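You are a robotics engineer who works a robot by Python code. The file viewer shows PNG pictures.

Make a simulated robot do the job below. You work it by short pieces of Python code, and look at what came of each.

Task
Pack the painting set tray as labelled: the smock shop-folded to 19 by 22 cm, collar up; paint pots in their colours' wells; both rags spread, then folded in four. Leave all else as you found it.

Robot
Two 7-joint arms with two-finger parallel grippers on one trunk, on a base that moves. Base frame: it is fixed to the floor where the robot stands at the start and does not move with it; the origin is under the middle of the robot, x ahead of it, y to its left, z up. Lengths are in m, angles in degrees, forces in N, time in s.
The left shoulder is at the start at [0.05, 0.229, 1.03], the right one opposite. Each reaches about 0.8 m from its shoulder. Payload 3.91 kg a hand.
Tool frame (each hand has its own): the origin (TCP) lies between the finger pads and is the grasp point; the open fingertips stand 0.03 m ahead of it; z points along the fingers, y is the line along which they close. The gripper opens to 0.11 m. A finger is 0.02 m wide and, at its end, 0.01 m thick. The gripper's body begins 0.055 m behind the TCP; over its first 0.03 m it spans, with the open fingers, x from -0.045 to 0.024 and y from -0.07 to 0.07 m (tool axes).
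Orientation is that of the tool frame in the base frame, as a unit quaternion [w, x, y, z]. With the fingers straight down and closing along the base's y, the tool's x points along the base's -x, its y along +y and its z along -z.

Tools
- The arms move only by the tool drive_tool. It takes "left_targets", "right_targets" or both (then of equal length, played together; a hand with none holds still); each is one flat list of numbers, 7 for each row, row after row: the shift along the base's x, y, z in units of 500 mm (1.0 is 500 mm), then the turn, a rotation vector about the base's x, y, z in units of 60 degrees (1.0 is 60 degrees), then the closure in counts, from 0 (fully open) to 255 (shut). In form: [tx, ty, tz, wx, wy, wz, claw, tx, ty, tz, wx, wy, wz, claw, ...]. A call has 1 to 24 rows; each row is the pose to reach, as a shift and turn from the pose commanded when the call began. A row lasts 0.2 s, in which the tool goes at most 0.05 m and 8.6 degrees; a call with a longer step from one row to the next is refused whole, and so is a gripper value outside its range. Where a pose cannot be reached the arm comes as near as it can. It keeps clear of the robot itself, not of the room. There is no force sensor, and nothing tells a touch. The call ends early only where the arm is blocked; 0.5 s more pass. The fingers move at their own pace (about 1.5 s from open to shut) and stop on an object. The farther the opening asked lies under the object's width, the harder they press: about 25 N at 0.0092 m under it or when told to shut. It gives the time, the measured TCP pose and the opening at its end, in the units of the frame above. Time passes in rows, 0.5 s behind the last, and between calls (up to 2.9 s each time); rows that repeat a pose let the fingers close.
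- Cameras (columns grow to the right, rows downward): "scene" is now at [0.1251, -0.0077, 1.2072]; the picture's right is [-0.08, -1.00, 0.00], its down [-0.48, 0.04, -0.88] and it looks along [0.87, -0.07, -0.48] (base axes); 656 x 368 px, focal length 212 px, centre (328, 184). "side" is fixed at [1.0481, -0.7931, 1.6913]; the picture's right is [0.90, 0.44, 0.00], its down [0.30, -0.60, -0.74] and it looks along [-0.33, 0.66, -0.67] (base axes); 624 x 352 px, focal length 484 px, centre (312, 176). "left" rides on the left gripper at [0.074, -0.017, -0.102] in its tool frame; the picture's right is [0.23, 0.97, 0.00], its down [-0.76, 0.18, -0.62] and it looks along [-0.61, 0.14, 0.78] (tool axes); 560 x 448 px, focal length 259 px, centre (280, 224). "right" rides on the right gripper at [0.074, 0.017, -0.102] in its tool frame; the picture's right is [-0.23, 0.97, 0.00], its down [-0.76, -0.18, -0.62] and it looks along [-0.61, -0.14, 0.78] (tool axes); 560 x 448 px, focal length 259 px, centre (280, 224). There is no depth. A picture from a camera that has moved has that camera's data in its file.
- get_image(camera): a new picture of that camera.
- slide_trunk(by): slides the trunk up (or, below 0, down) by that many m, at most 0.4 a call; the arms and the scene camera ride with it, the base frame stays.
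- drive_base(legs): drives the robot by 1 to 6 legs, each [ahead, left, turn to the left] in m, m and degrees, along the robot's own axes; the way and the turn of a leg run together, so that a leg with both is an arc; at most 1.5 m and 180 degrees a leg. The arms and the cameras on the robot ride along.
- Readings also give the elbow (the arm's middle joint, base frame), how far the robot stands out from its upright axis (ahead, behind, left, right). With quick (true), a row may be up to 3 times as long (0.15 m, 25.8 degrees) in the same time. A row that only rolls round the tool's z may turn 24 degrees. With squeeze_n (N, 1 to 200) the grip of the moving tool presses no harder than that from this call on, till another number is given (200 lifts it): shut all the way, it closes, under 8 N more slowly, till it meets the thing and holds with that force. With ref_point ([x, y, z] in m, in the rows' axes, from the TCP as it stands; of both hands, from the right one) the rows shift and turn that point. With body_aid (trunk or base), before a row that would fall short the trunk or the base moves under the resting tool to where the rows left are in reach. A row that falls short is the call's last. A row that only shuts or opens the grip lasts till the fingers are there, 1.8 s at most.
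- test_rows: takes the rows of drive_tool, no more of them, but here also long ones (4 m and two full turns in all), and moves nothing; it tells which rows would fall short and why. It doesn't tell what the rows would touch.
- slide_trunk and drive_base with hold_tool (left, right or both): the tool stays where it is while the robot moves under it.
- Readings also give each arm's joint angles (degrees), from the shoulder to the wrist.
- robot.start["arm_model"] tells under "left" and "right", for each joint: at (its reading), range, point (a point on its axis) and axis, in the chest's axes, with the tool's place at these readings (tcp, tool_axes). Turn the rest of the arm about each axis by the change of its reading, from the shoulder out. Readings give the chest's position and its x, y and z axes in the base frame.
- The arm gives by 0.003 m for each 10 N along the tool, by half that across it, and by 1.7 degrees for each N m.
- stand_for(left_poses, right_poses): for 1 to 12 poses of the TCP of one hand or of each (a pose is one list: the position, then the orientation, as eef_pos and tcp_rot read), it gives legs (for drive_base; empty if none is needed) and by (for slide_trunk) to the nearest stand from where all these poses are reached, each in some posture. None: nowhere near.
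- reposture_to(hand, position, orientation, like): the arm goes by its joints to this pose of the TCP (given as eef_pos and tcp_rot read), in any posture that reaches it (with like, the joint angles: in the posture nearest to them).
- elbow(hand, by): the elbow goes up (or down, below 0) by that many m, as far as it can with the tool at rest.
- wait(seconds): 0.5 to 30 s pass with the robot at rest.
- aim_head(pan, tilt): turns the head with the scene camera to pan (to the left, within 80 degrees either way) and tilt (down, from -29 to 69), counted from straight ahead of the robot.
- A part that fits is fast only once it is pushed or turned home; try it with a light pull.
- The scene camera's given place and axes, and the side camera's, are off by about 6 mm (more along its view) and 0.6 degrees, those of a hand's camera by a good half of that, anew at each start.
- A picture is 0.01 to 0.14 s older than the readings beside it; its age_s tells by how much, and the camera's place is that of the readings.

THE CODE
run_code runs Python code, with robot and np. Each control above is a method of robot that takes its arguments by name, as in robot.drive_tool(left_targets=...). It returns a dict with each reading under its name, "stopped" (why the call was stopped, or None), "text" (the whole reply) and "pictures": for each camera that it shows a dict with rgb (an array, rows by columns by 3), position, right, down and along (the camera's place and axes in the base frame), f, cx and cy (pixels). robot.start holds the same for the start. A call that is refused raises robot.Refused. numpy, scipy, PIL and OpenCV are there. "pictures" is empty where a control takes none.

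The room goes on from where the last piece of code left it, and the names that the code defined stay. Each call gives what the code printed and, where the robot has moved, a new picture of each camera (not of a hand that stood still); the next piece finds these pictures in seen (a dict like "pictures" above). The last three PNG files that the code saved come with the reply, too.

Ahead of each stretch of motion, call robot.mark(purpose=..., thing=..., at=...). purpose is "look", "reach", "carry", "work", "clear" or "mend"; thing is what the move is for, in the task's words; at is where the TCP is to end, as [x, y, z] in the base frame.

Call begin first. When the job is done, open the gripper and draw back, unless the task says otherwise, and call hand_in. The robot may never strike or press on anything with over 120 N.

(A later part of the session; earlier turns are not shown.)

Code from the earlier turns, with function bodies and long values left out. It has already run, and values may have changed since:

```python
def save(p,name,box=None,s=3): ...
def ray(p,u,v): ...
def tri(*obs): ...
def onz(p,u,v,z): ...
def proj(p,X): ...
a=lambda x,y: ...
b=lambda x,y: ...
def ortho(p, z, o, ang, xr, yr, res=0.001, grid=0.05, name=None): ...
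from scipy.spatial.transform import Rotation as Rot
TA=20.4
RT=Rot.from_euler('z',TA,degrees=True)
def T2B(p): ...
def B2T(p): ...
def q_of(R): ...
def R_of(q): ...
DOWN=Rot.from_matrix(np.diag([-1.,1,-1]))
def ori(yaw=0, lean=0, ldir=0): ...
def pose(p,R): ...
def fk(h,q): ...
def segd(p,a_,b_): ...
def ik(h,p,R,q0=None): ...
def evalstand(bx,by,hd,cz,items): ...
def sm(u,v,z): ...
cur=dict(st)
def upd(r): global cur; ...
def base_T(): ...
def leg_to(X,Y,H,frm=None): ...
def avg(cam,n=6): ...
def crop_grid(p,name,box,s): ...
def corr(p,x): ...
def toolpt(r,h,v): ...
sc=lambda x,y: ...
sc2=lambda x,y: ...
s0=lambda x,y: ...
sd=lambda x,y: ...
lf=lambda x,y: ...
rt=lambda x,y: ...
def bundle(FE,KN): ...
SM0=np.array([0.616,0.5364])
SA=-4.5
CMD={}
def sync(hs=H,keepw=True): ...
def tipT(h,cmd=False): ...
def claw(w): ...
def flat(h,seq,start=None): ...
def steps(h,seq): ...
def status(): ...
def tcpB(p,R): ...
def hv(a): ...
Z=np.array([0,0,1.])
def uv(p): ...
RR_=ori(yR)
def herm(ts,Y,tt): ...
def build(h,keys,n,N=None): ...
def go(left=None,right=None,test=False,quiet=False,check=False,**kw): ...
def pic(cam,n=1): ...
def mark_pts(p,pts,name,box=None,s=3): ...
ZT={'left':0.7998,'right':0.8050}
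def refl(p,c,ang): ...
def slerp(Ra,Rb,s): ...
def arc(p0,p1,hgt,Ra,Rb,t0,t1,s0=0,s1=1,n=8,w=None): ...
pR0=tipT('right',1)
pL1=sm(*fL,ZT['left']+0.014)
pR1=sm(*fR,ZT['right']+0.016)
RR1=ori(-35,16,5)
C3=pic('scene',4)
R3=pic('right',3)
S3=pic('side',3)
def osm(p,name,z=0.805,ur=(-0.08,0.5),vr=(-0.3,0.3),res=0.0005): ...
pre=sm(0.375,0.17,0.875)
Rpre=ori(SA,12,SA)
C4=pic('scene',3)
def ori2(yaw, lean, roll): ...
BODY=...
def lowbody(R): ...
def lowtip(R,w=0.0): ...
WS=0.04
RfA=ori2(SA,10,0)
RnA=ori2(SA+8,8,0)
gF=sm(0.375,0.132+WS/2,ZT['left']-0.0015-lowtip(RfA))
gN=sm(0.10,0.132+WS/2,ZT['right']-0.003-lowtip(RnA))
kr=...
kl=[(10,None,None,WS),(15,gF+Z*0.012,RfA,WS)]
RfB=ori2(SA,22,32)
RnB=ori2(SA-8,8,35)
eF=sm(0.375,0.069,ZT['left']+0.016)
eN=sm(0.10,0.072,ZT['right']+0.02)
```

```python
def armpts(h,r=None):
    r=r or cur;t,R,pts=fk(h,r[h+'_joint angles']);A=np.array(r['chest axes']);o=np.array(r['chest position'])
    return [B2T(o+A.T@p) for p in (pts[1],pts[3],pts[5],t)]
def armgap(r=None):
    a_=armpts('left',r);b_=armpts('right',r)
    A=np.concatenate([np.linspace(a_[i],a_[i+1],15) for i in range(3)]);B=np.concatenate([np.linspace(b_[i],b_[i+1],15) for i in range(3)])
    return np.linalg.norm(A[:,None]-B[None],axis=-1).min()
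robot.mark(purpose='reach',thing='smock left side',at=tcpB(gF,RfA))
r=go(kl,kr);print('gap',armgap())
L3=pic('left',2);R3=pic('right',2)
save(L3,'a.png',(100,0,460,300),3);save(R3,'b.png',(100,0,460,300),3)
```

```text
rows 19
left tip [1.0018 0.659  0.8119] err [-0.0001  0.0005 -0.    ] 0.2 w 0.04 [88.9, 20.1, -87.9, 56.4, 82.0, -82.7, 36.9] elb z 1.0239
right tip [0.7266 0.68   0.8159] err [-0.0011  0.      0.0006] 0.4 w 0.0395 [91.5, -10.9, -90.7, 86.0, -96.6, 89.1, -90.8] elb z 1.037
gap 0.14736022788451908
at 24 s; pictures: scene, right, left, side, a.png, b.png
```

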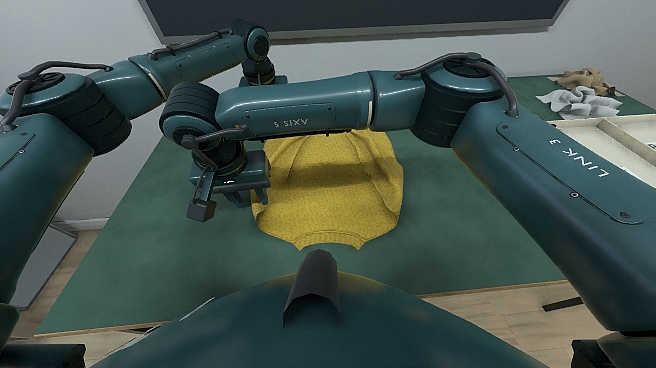

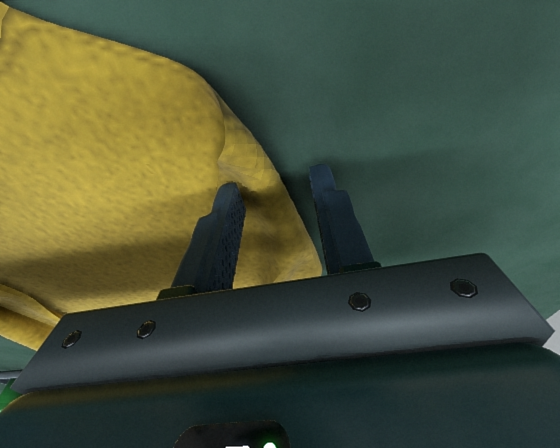

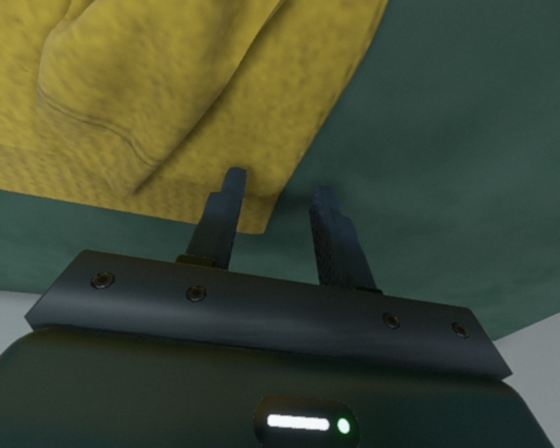

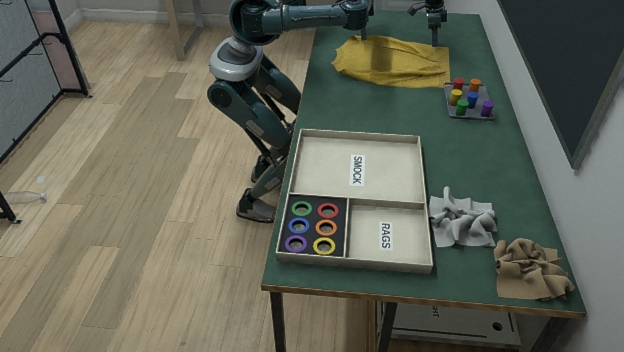

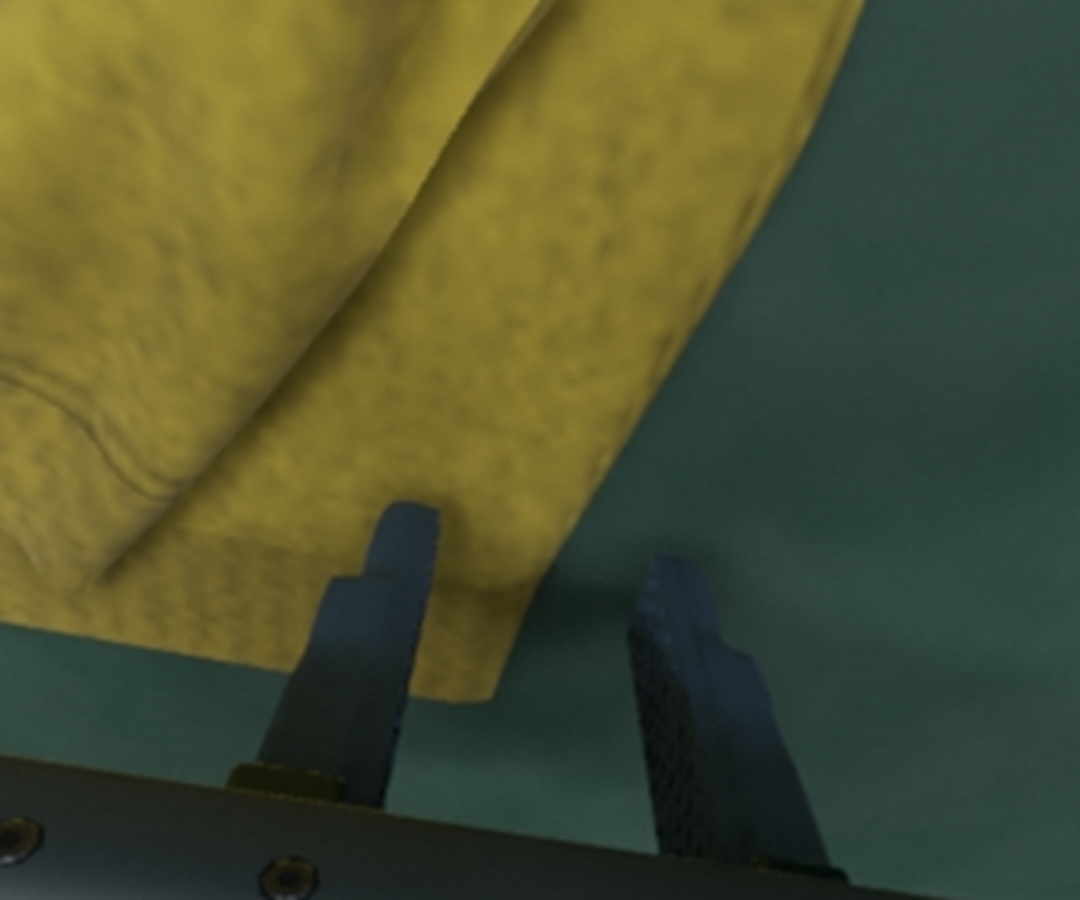

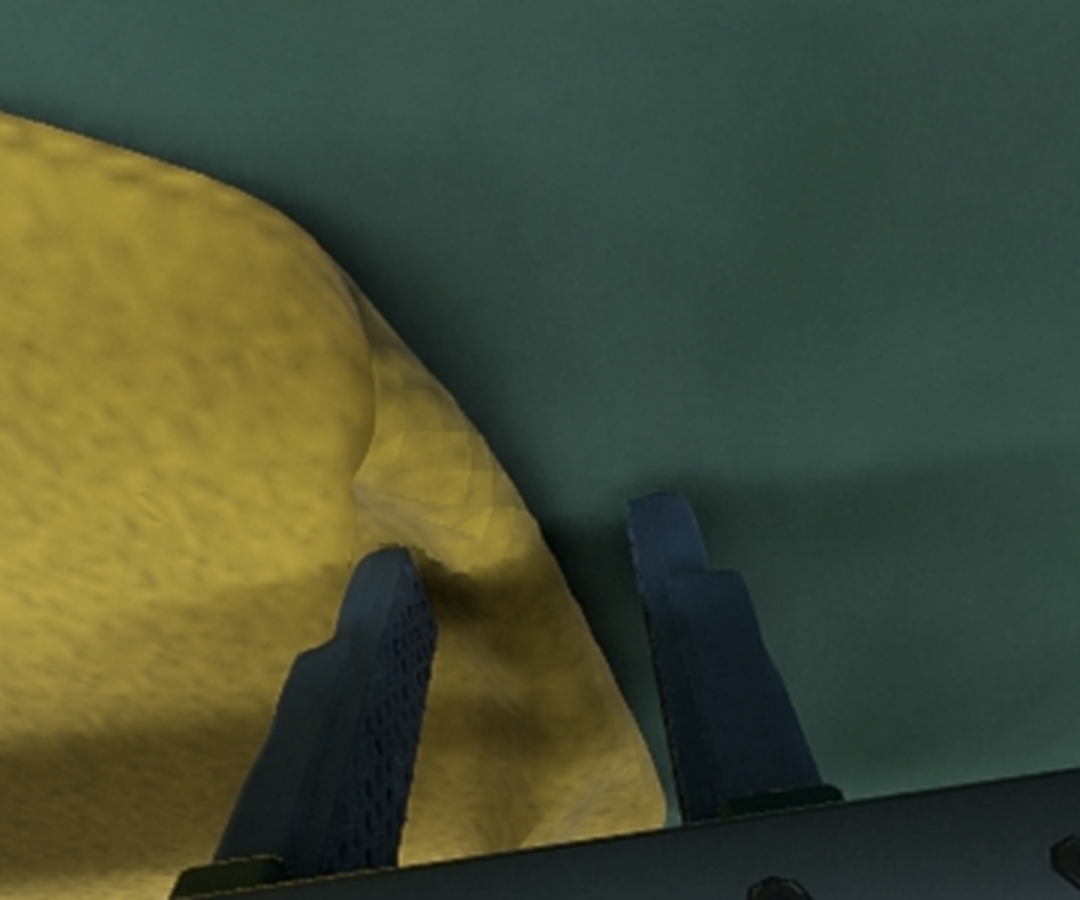

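```python
def zerr(h): return cur[h+'_eef_pos'][2]-CMD[h][0][2]
def pinch(G,t=4):
    # G: hand -> (anchor-finger shift vector in table frame); adjusts depth to ~2 mm press while closing
    K={}
    for h,sh in G.items():
        p=tipT(h,1);w=CMD[h][2];e=zerr(h)
        dz=e-0.0018 if e>0.001 else -0.0025
        print(h,'press %.4f'%e,'contact z %.4f'%(tipT(h)[2]+lowtip(CMD[h][1],w)))
        K[h]=[(1,p+sh/3+Z*dz,None,w*0.8),(t,p+sh+Z*dz,None,0.0),(t+1,None,None,0.0)]
    return go(K.get('left'),K.get('right'))
r=go([(2,gF,None,None)],[(2,gN,None,None)])
print(zerr('left'),zerr('right'))
robot.mark(purpose='work',thing='smock left side',at=tcpB(eF,RfB))
r=pinch({'left':-hv(90+SA)*WS/2,'right':-hv(90+SA+8)*WS/2})
```

```text
rows 2
left tip [1.0017 0.6586 0.8017] err [-0.0003  0.0001  0.0018] 0.4 w 0.04 [87.7, 20.1, -87.9, 56.4, 81.3, -81.6, 37.0] elb z 1.0189
right tip [0.7268 0.6804 0.8071] err [-0.001   0.0003  0.0038] 0.5 w 0.0395 [90.8, -11.0, -91.6, 86.0, -97.4, 88.2, -90.6] elb z 1.0329
0.001792933810631614 0.0038394000291123165
left press 0.0018 contact z 0.8001
right press 0.0038 contact z 0.8059
rows 5
left tip [1.0002 0.6401 0.8015] err [-0.0001  0.0014  0.0016] 0.4 w 0.0037 [87.7, 17.2, -87.7, 54.7, 80.8, -82.2, 38.4] elb z 1.0182
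right tip [0.7276 0.6606 0.8074] err [-0.0013  0.0006  0.0021] 0.5 w 0.0043 [90.9, -7.4, -91.6, 89.9, -97.2, 88.2, -90.5] elb z 1.0339
at 27 s; pictures: scene, right, left, side
```

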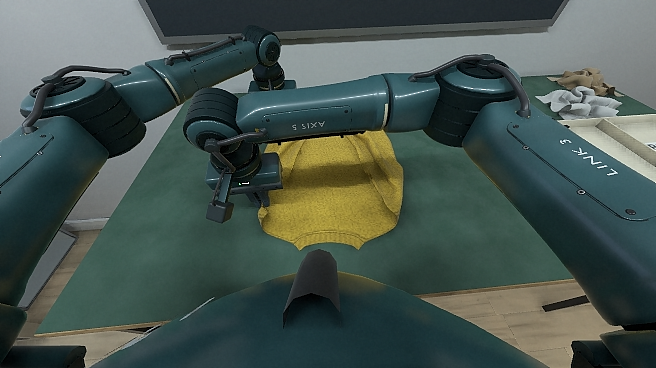

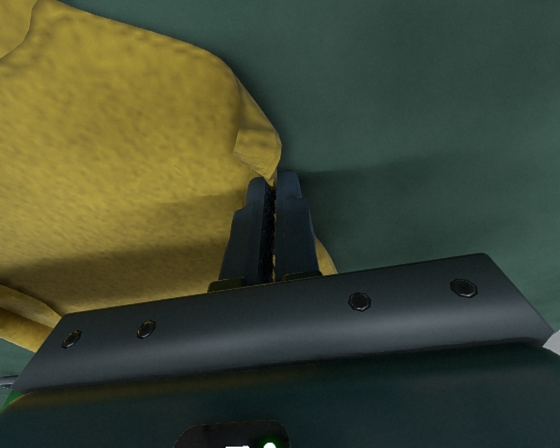

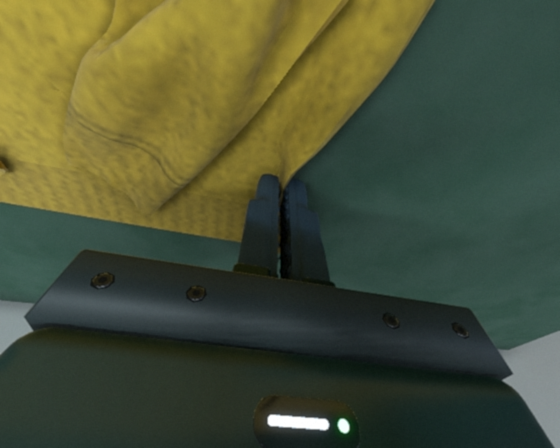

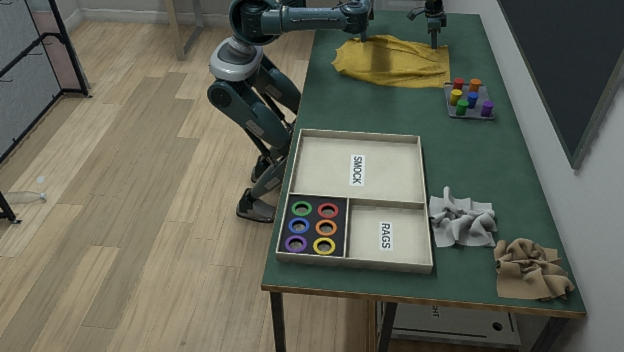

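```python
pF=tipT('left',1);pN=tipT('right',1)
eF=sm(0.375,0.066,ZT['left']+0.018);eN=sm(0.10,0.068,ZT['right']+0.022)
r=go(arc(pF,eF,0.036,RfA,RfB,0,10),arc(pN,eN,0.036,RnA,RnB,0,10),check=True)
print('gap',armgap())
C4=pic('scene',2);osm(C4,'a.png');save(pic('side',2),'b.png',(320,10,510,130),8)
```

```text
rows 10
left tip [0.995  0.5729 0.8179] err [-0.0001  0.0002  0.0001] 0.3 w 0.0035 [91.8, -5.5, -104.0, 46.6, 64.4, -91.2, 47.7] elb z 1.0339
right tip [0.7199 0.5961 0.8273] err [-0.0012 -0.0001  0.0004] 0.5 w 0.0043 [78.6, 26.3, -83.8, 123.7, -115.4, 65.2, -70.1] elb z 0.9749
gap 0.160345010980696
at 30 s; pictures: scene, right, left, side, a.png, b.png
```

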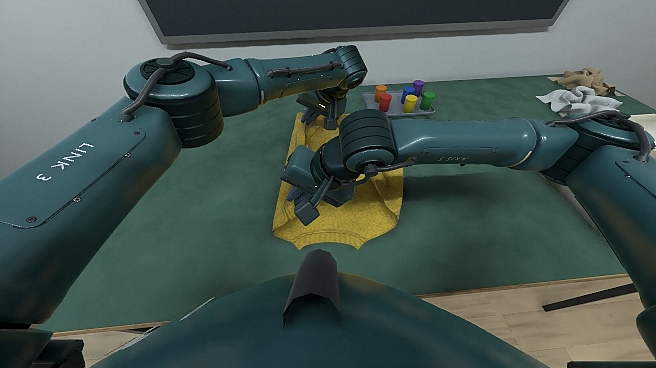

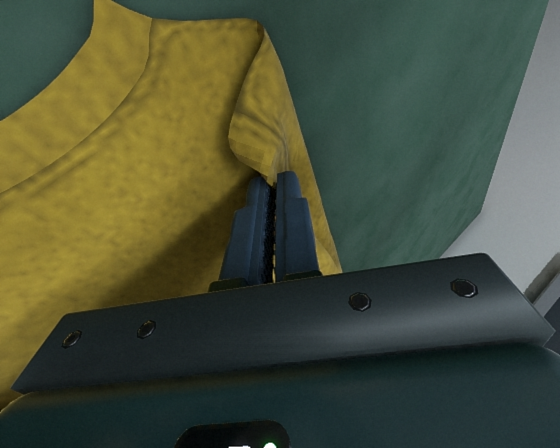

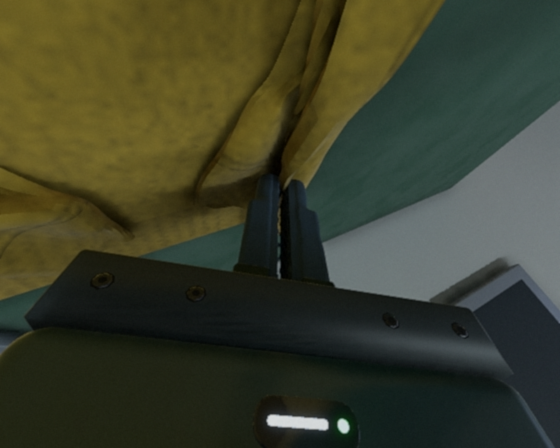

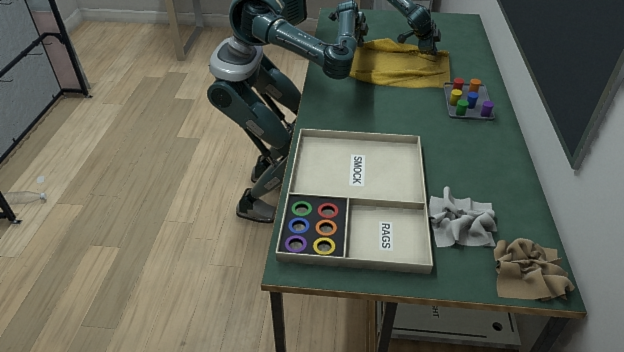

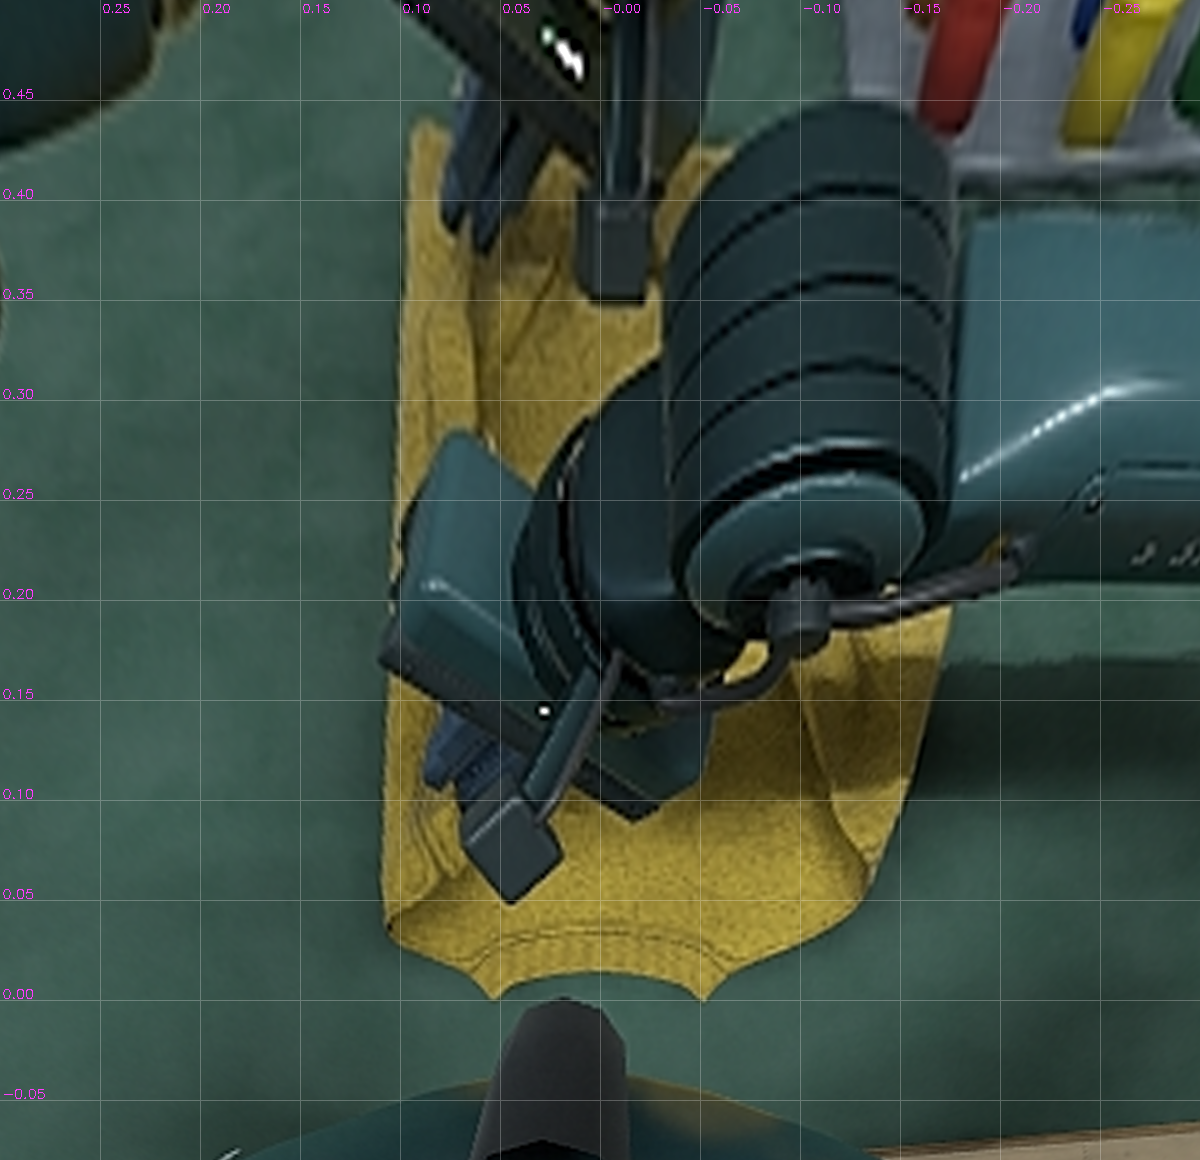

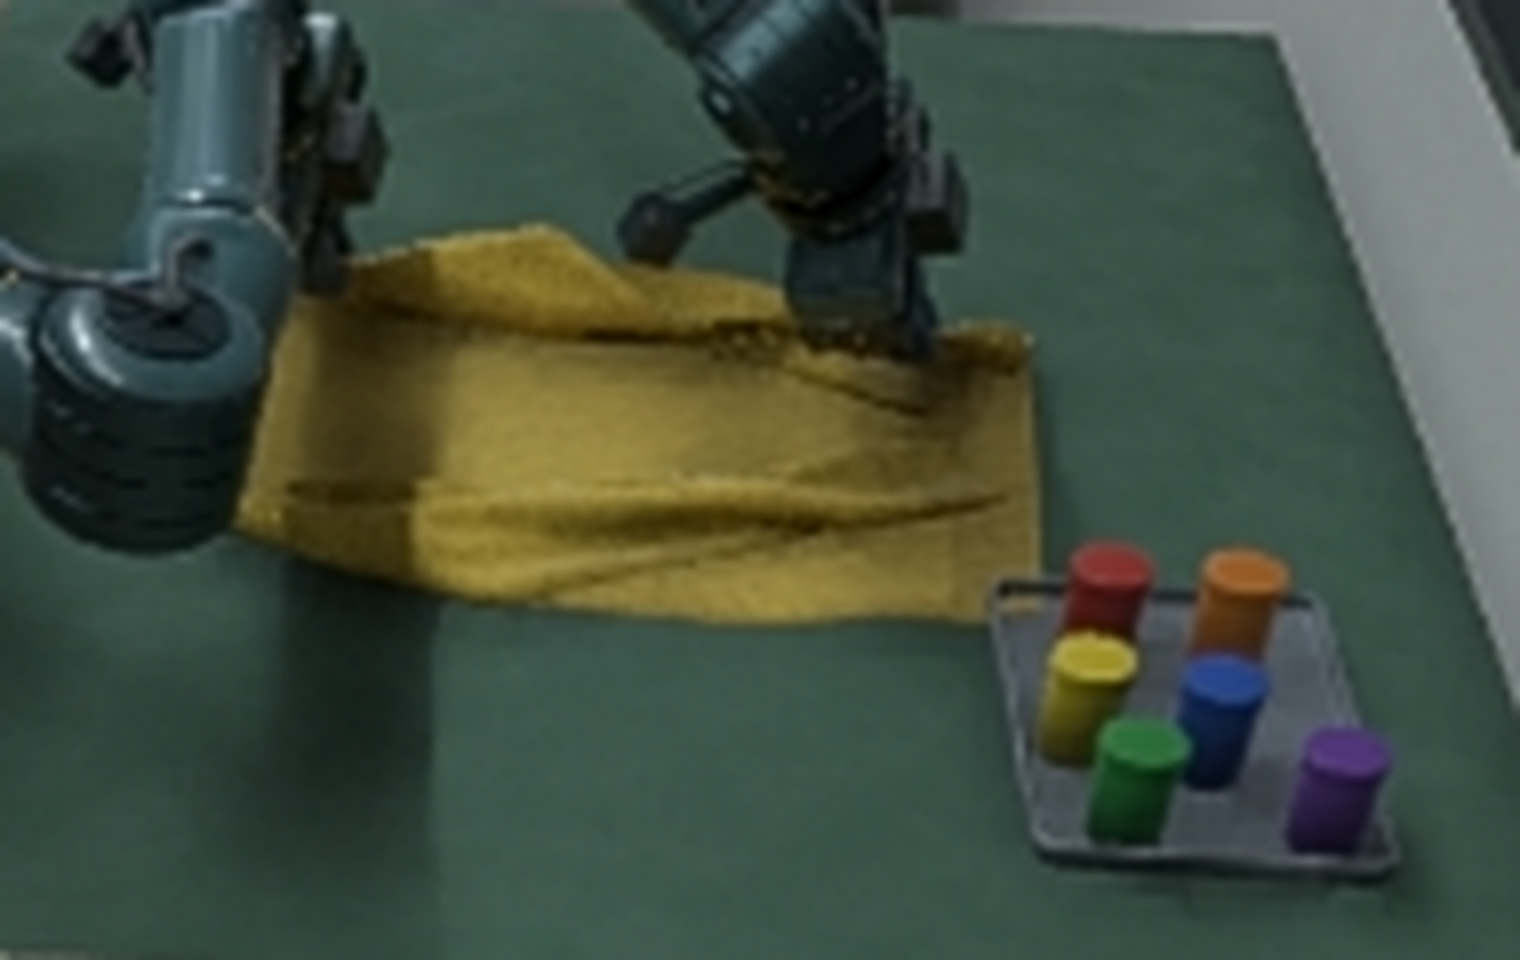

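```python
RfC=ori2(SA,24,42);RnC=ori2(SA-8,6,46)
print(lowbody(RfC),lowbody(RnC))
eF=sm(0.378,0.054,ZT['left']+0.02);eN=sm(0.098,0.040,ZT['right']+0.022)
r=go([(4,eF,RfC,None)],[(4,eN,RnC,None)],check=True)
C4=pic('scene',2);osm(C4,'a.png');save(pic('side',2),'b.png',(320,10,510,130),8)
```

```text
0.0036127252689336013 0.006626037783149278
rows 4
left tip [0.9965 0.5611 0.8198] err [-0.0007  0.0006  0.    ] 0.2 w 0.0035 [89.8, -14.6, -108.9, 35.7, 60.0, -93.4, 42.8] elb z 1.021
right tip [0.7158 0.5683 0.8278] err [-0.0011 -0.0002  0.0009] 0.3 w 0.0043 [71.7, 39.1, -81.8, 129.3, -116.8, 51.6, -77.0] elb z 0.9522
at 31 s; pictures: scene, right, left, side, a.png, b.png
```

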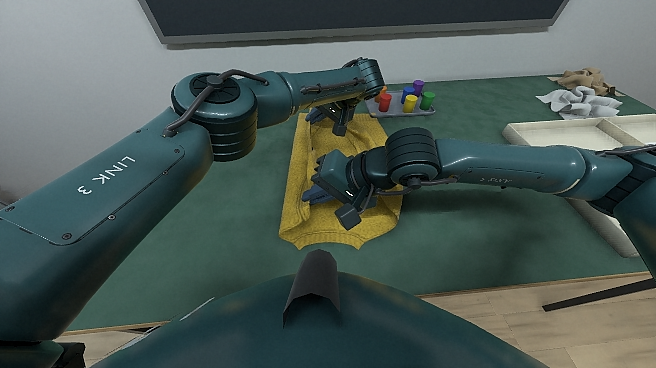

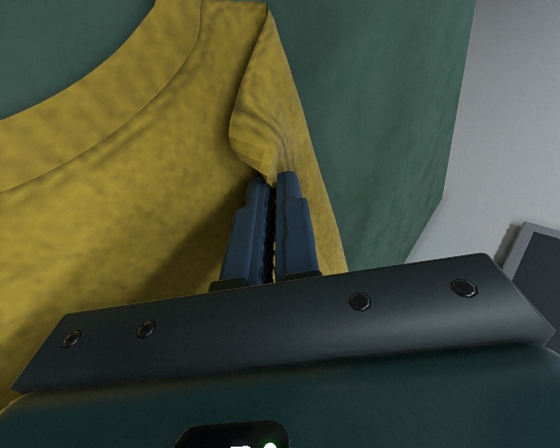

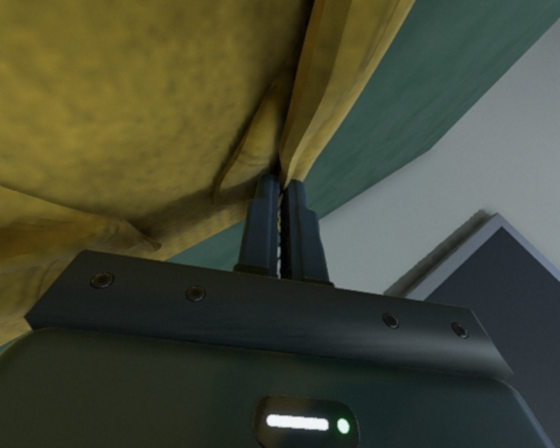

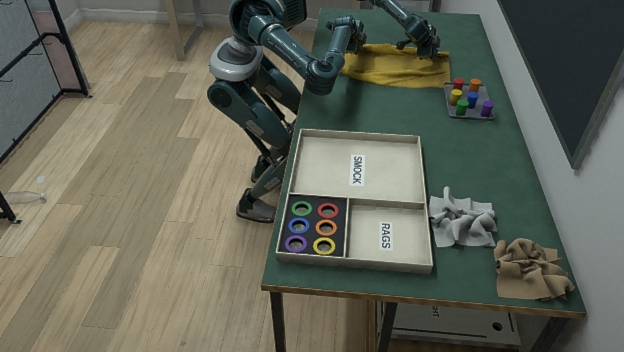

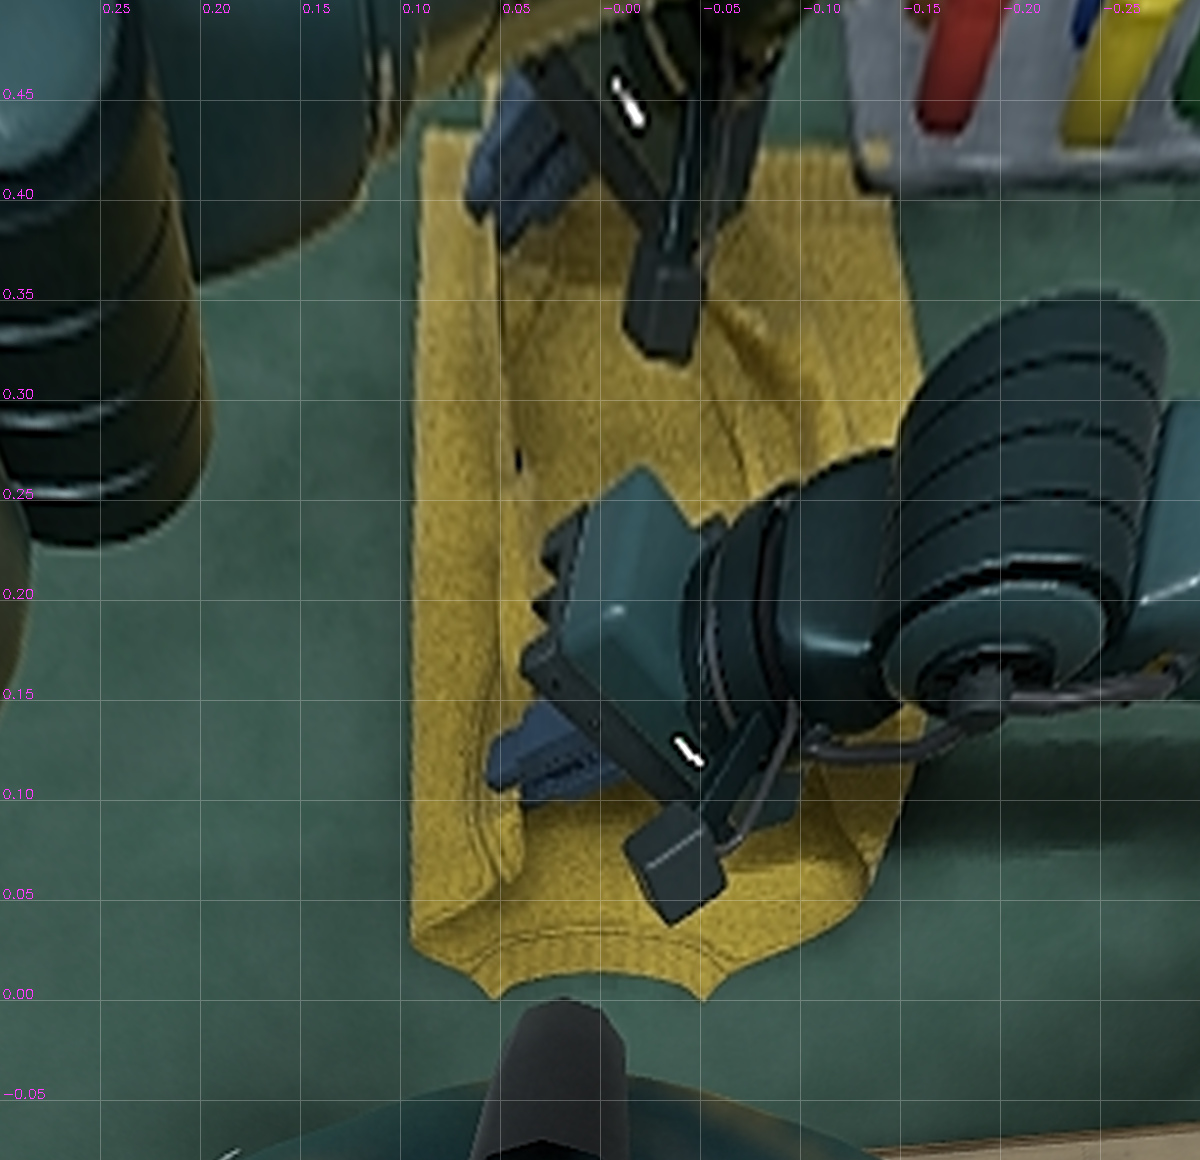

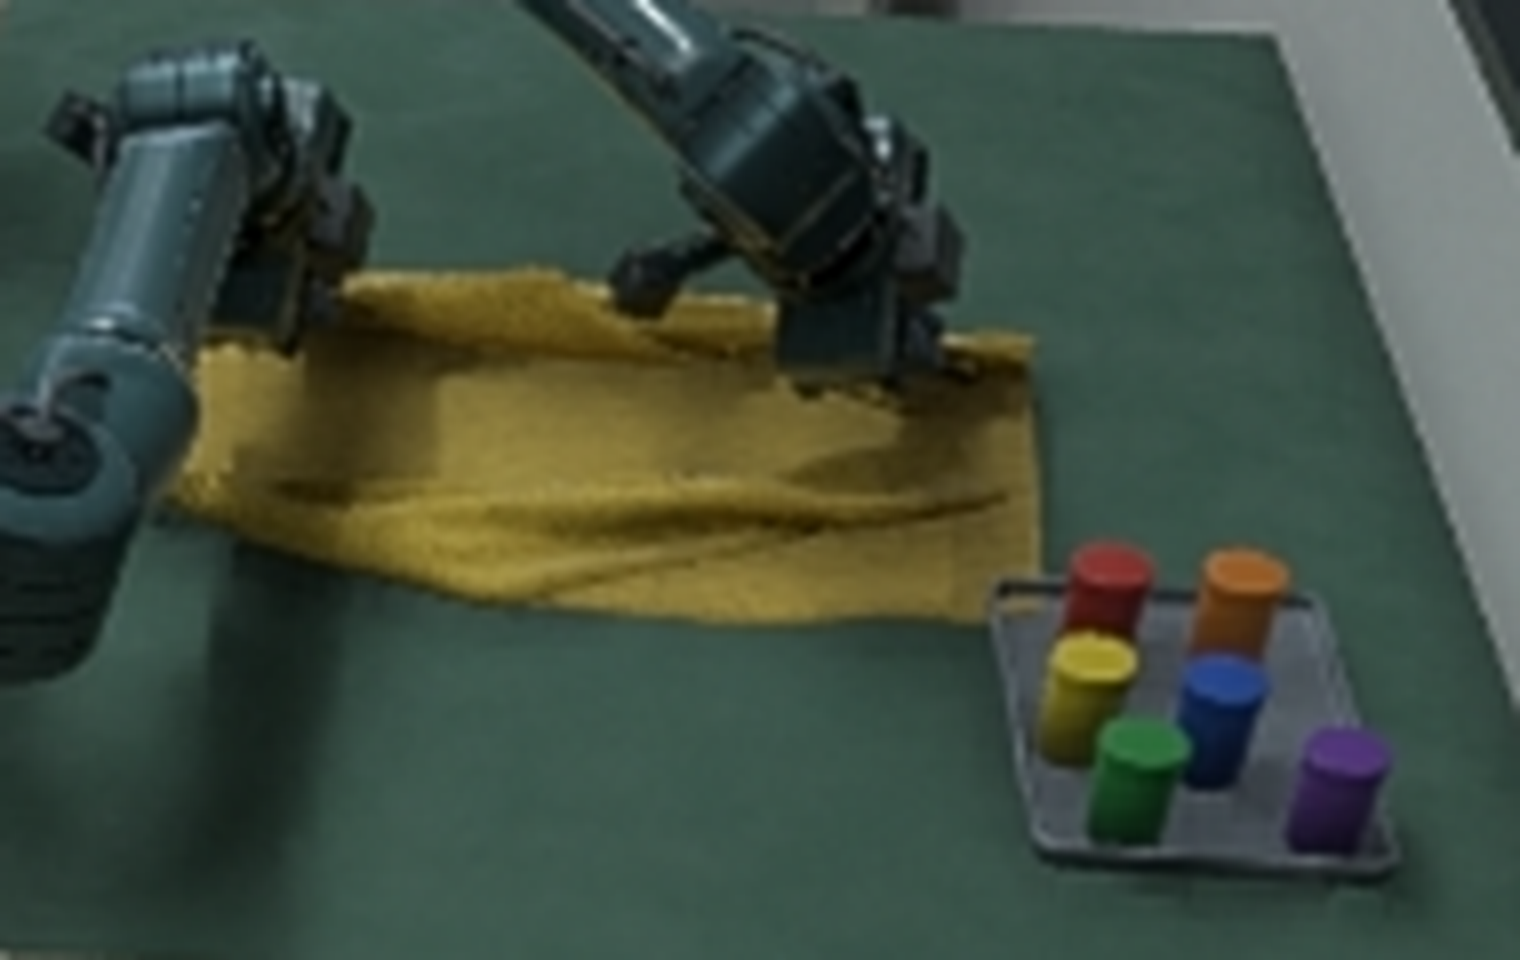

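```python
def zax(R): return B2T(R.apply([0,0,1]))
kl=[(2,eF-Z*0.002,None,0.018),(4,eF-zax(RfC)*0.03+Z*0.002,None,0.022),(8,sm(0.33,0.06,0.885),ori2(SA,14,15),0.035),(14,sm(0.17,0.10,0.91),ori2(SA-6,8,0),WS)]
RfA2=ori2(SA,10,0)
kr=[(2,eN-Z*0.002,None,0.018),(4,eN-zax(RnC)*0.03+Z*0.002,None,0.022),(8,sm(0.14,-0.10,0.885),ori2(SA-4,8,20),0.035),(14,sm(0.335,-0.175,0.885),RfA2,WS)]
robot.mark(purpose='clear',thing='smock left side',at=tcpB(kr[-1][1],RfA2))
r=go(kl,kr,check=True)
C4=pic('scene',2);osm(C4,'a.png');save(pic('side',2),'b.png',(320,10,510,130),8)
```

```text
rows 17
left tip [0.793  0.6231 0.9098] err [-0.0004  0.0003 -0.0002] 0.2 w 0.04 [95.9, 33.8, -78.8, 108.7, 91.7, -99.4, 69.2] elb z 1.062
right tip [0.9358 0.3355 0.8863] err [-0.0006 -0.      0.0013] 0.4 w 0.0405 [96.0, 28.3, -86.4, 70.6, -94.2, 90.4, -137.9] elb z 1.061
at 35 s; pictures: scene, right, left, side, a.png, b.png
```

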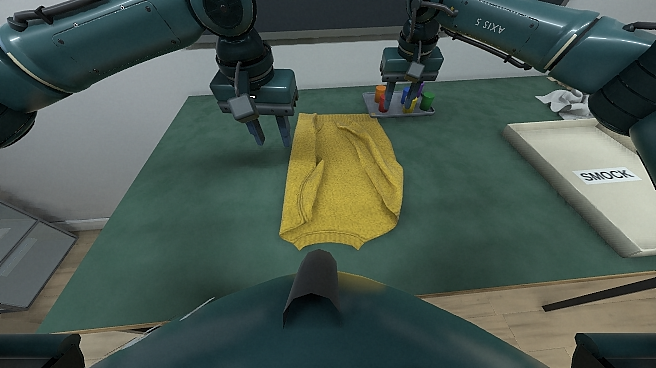

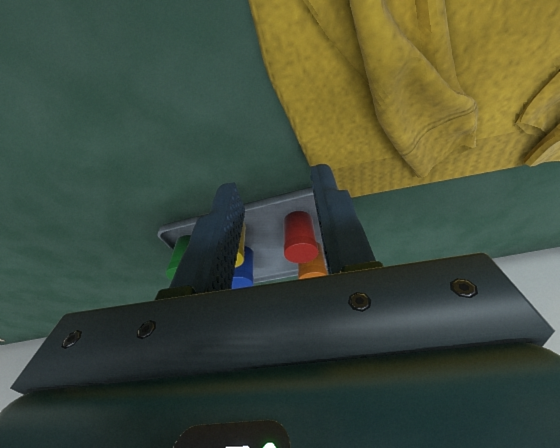

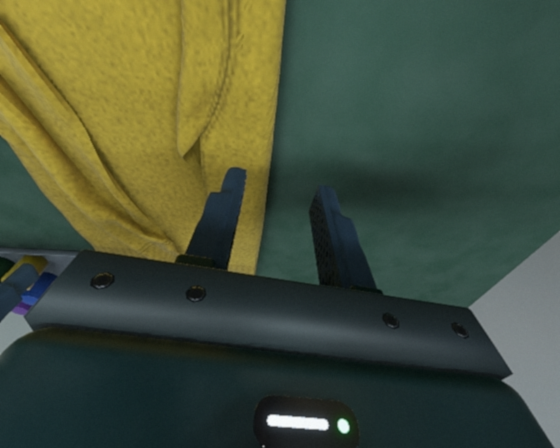

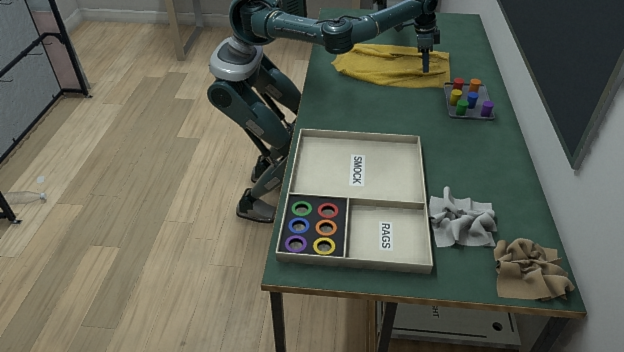

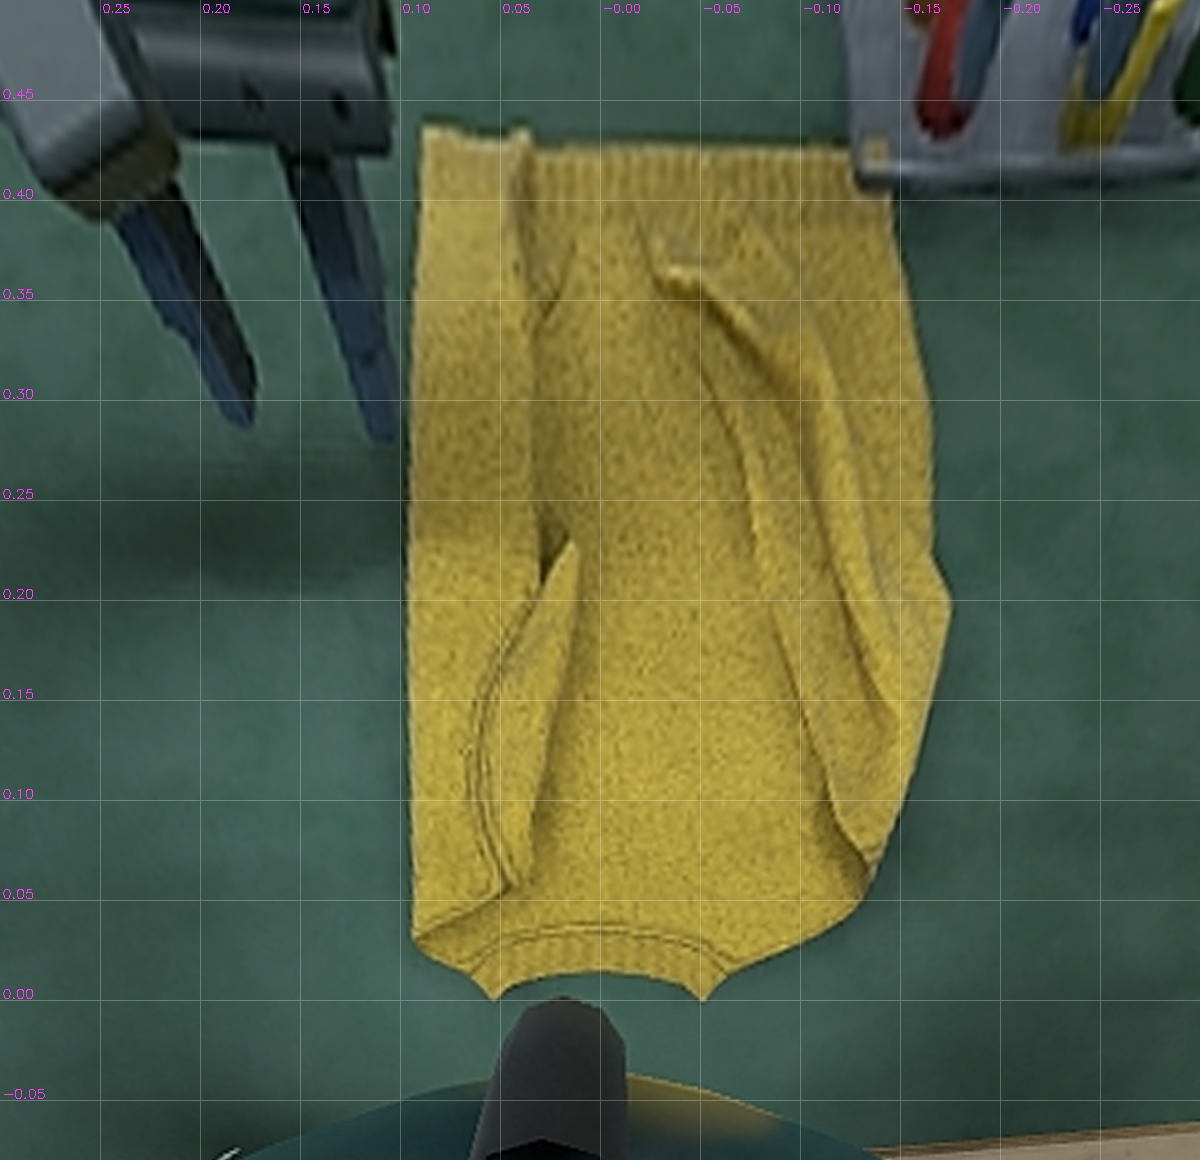

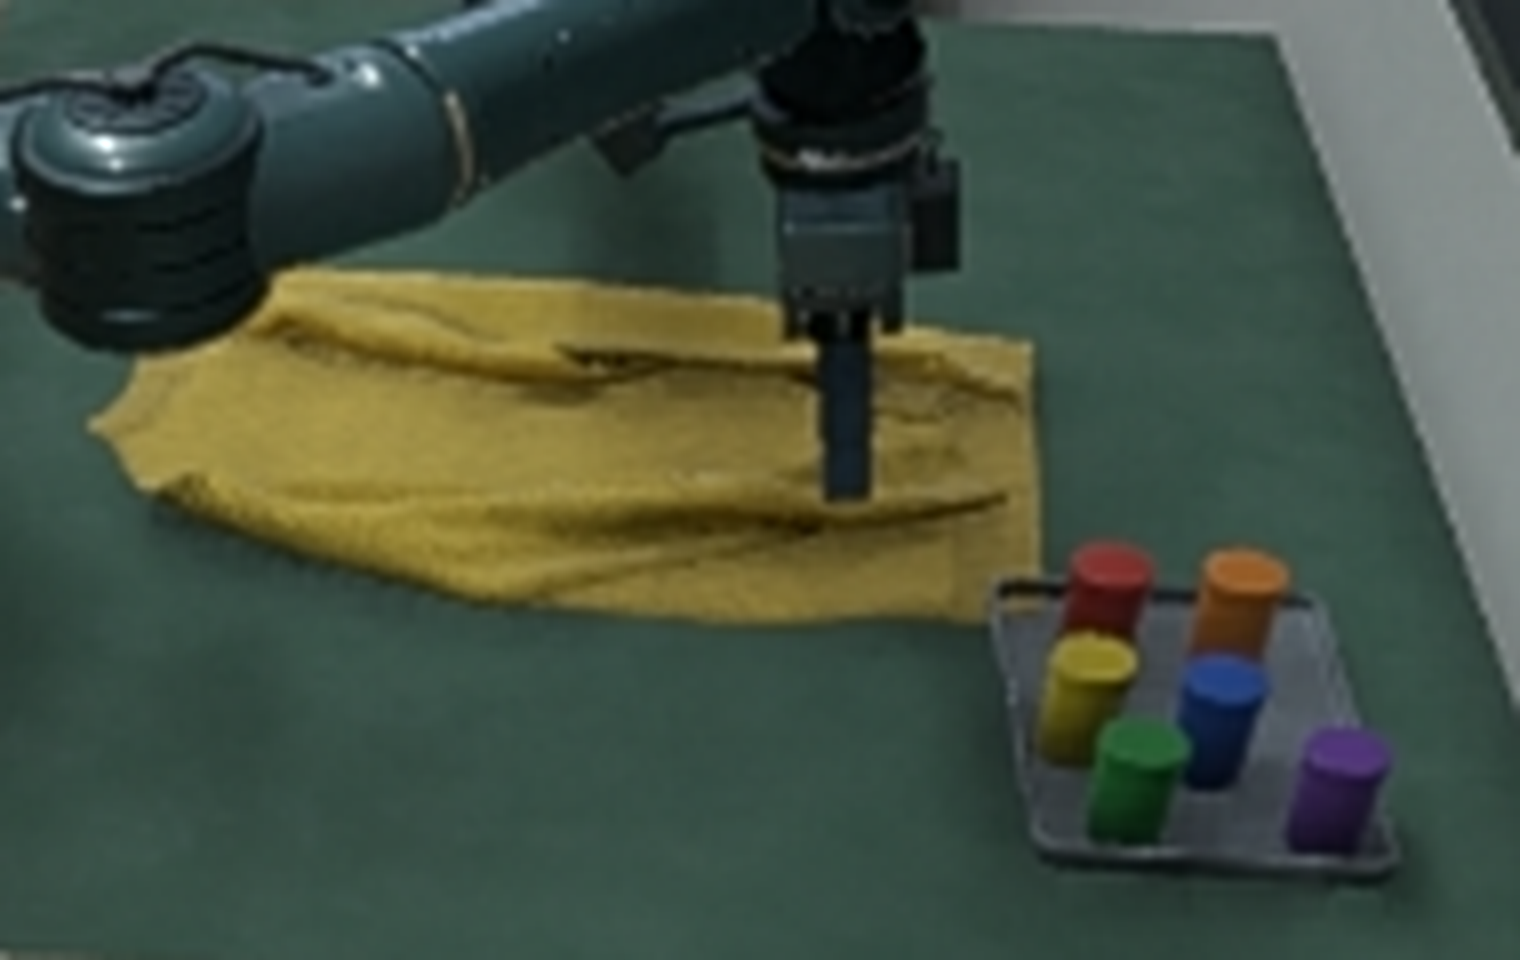

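```python
RfA=ori2(SA,10,0);RnA=ori2(SA-8,8,0)
gF=sm(0.368,-0.130-WS/2,0.8055-0.002-lowtip(RfA));gN=sm(0.10,-0.125-WS/2,ZT['left']-0.002-lowtip(RnA))
kr=[(5,gF+Z*0.03+[-0.005,-0.002,0],RfA,WS),(9,gF+Z*0.008,RfA,WS),(11,gF,RfA,WS)]
kl=[(7,gN+Z*0.05+[0.003,0.02,0],RnA,WS),(9.5,gN+Z*0.01,RnA,WS),(11,gN,RnA,WS)]
robot.mark(purpose='reach',thing='smock right side',at=tcpB(gF,RfA))
r=go(kl,kr,check=True);print('gap',armgap())
Lb=pic('left');Rb=pic('right')
save(Lb,'a.png',(100,0,460,300),2);save(Rb,'b.png',(100,0,460,300),2)
RfC=ori2(SA,24,-42);RnC=ori2(SA+8,6,-46)
eF=sm(0.372,-0.062,0.8055+0.02);eN=sm(0.098,-0.046,ZT['left']+0.022)
robot.mark(purpose='work',thing='smock right side',at=tcpB(eF,RfC))
r=pinch({'right':hv(90+SA)*WS/2,'left':hv(90+SA-8)*WS/2})
```

```text
rows 11
left tip [0.7039 0.3842 0.8027] err [-0.0004  0.0001  0.0036] 0.1 w 0.0403 [89.7, -9.0, -91.0, 87.9, 81.7, -89.1, 89.3] elb z 1.025
right tip [0.9696 0.358  0.8077] err [-0.0017  0.0001  0.0026] 0.5 w 0.0405 [89.1, 20.3, -88.9, 58.8, -97.7, 82.3, -141.0] elb z 1.023
gap 0.15271148550084748
right press 0.0026 contact z 0.8061
left press 0.0036 contact z 0.8014
rows 5
left tip [0.7088 0.4022 0.803 ] err [ 0.0001 -0.0013  0.0021] 0.2 w 0.0037 [89.6, -5.3, -90.7, 91.7, 81.6, -89.1, 89.5] elb z 1.025
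right tip [0.9711 0.3769 0.8074] err [-0.0015 -0.001   0.0015] 0.6 w 0.003 [89.2, 17.4, -88.9, 56.9, -97.6, 82.7, -139.9] elb z 1.023
at 39 s; pictures: scene, right, left, side, a.png, b.png
```

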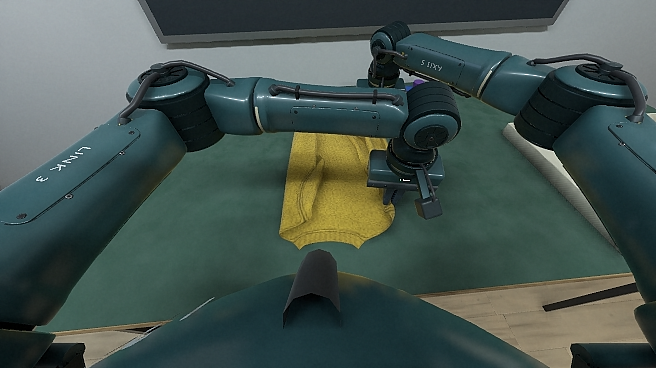

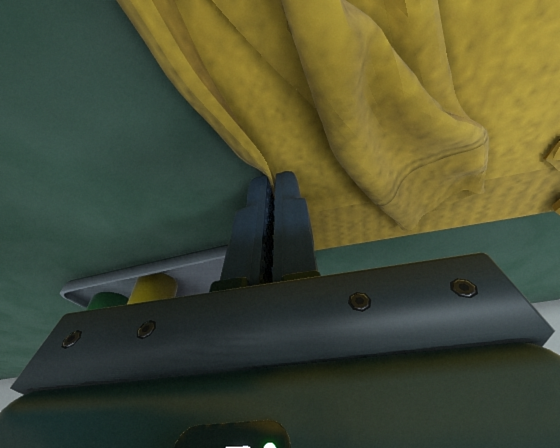

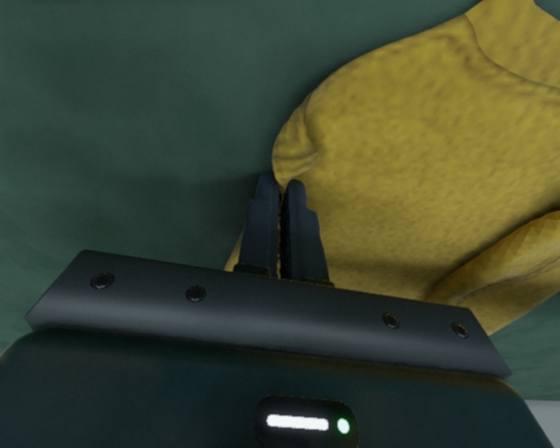

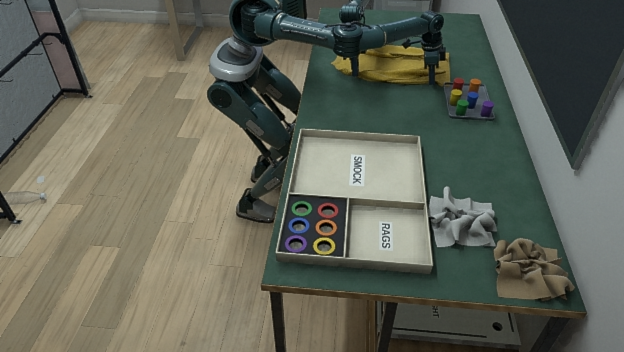

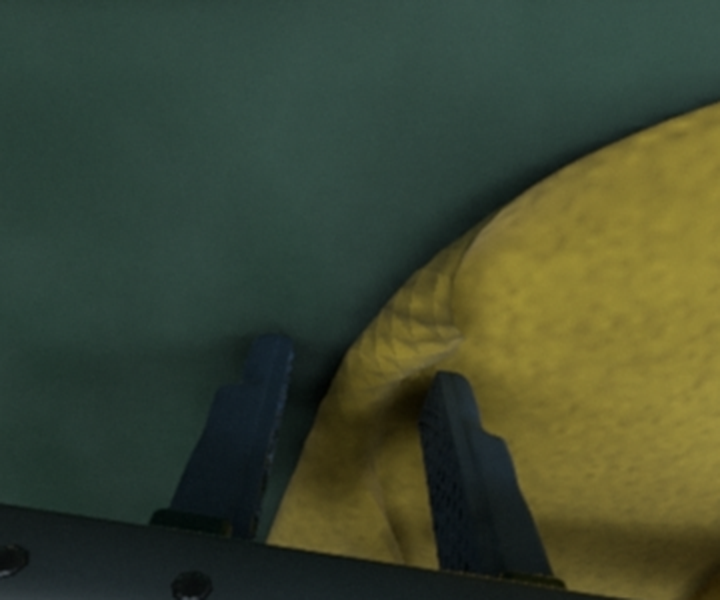

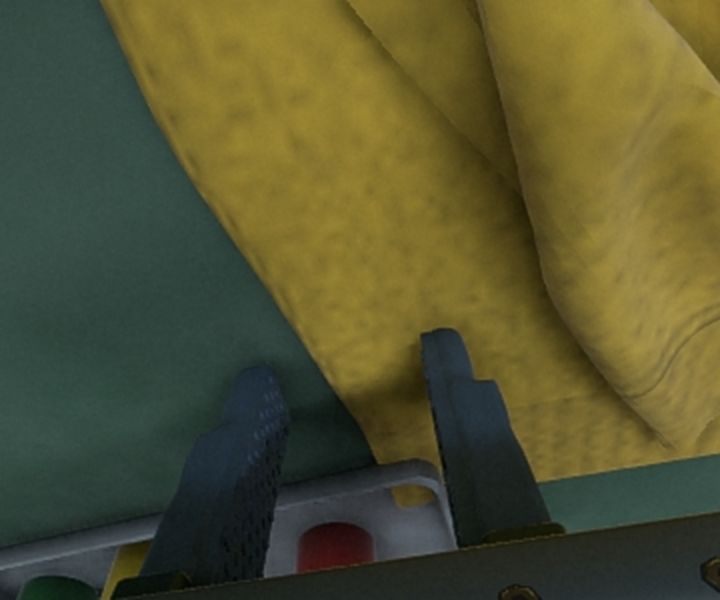

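```python
pF=tipT('right',1);pN=tipT('left',1)
r=go(arc(pN,eN,0.038,RnA,RnC,0,6,0,0.5,4),arc(pF,eF,0.034,RfA,RfC,0,6,0,0.5,4),check=True)
save(pic('side',2),'b.png',(320,10,510,130),8)
```

```text
rows 6
left tip [0.7095 0.4429 0.8489] err [ 0.0002 -0.0003 -0.0004] 0.2 w 0.0035 [85.0, 16.7, -81.9, 114.3, 76.7, -76.4, 99.0] elb z 1.008
right tip [0.976  0.4119 0.8509] err [-0.0014  0.0004  0.0012] 0.4 w 0.003 [95.6, 4.1, -97.9, 53.9, -107.5, 91.2, -134.9] elb z 1.0588
at 41 s; pictures: scene, right, left, side, b.png
```

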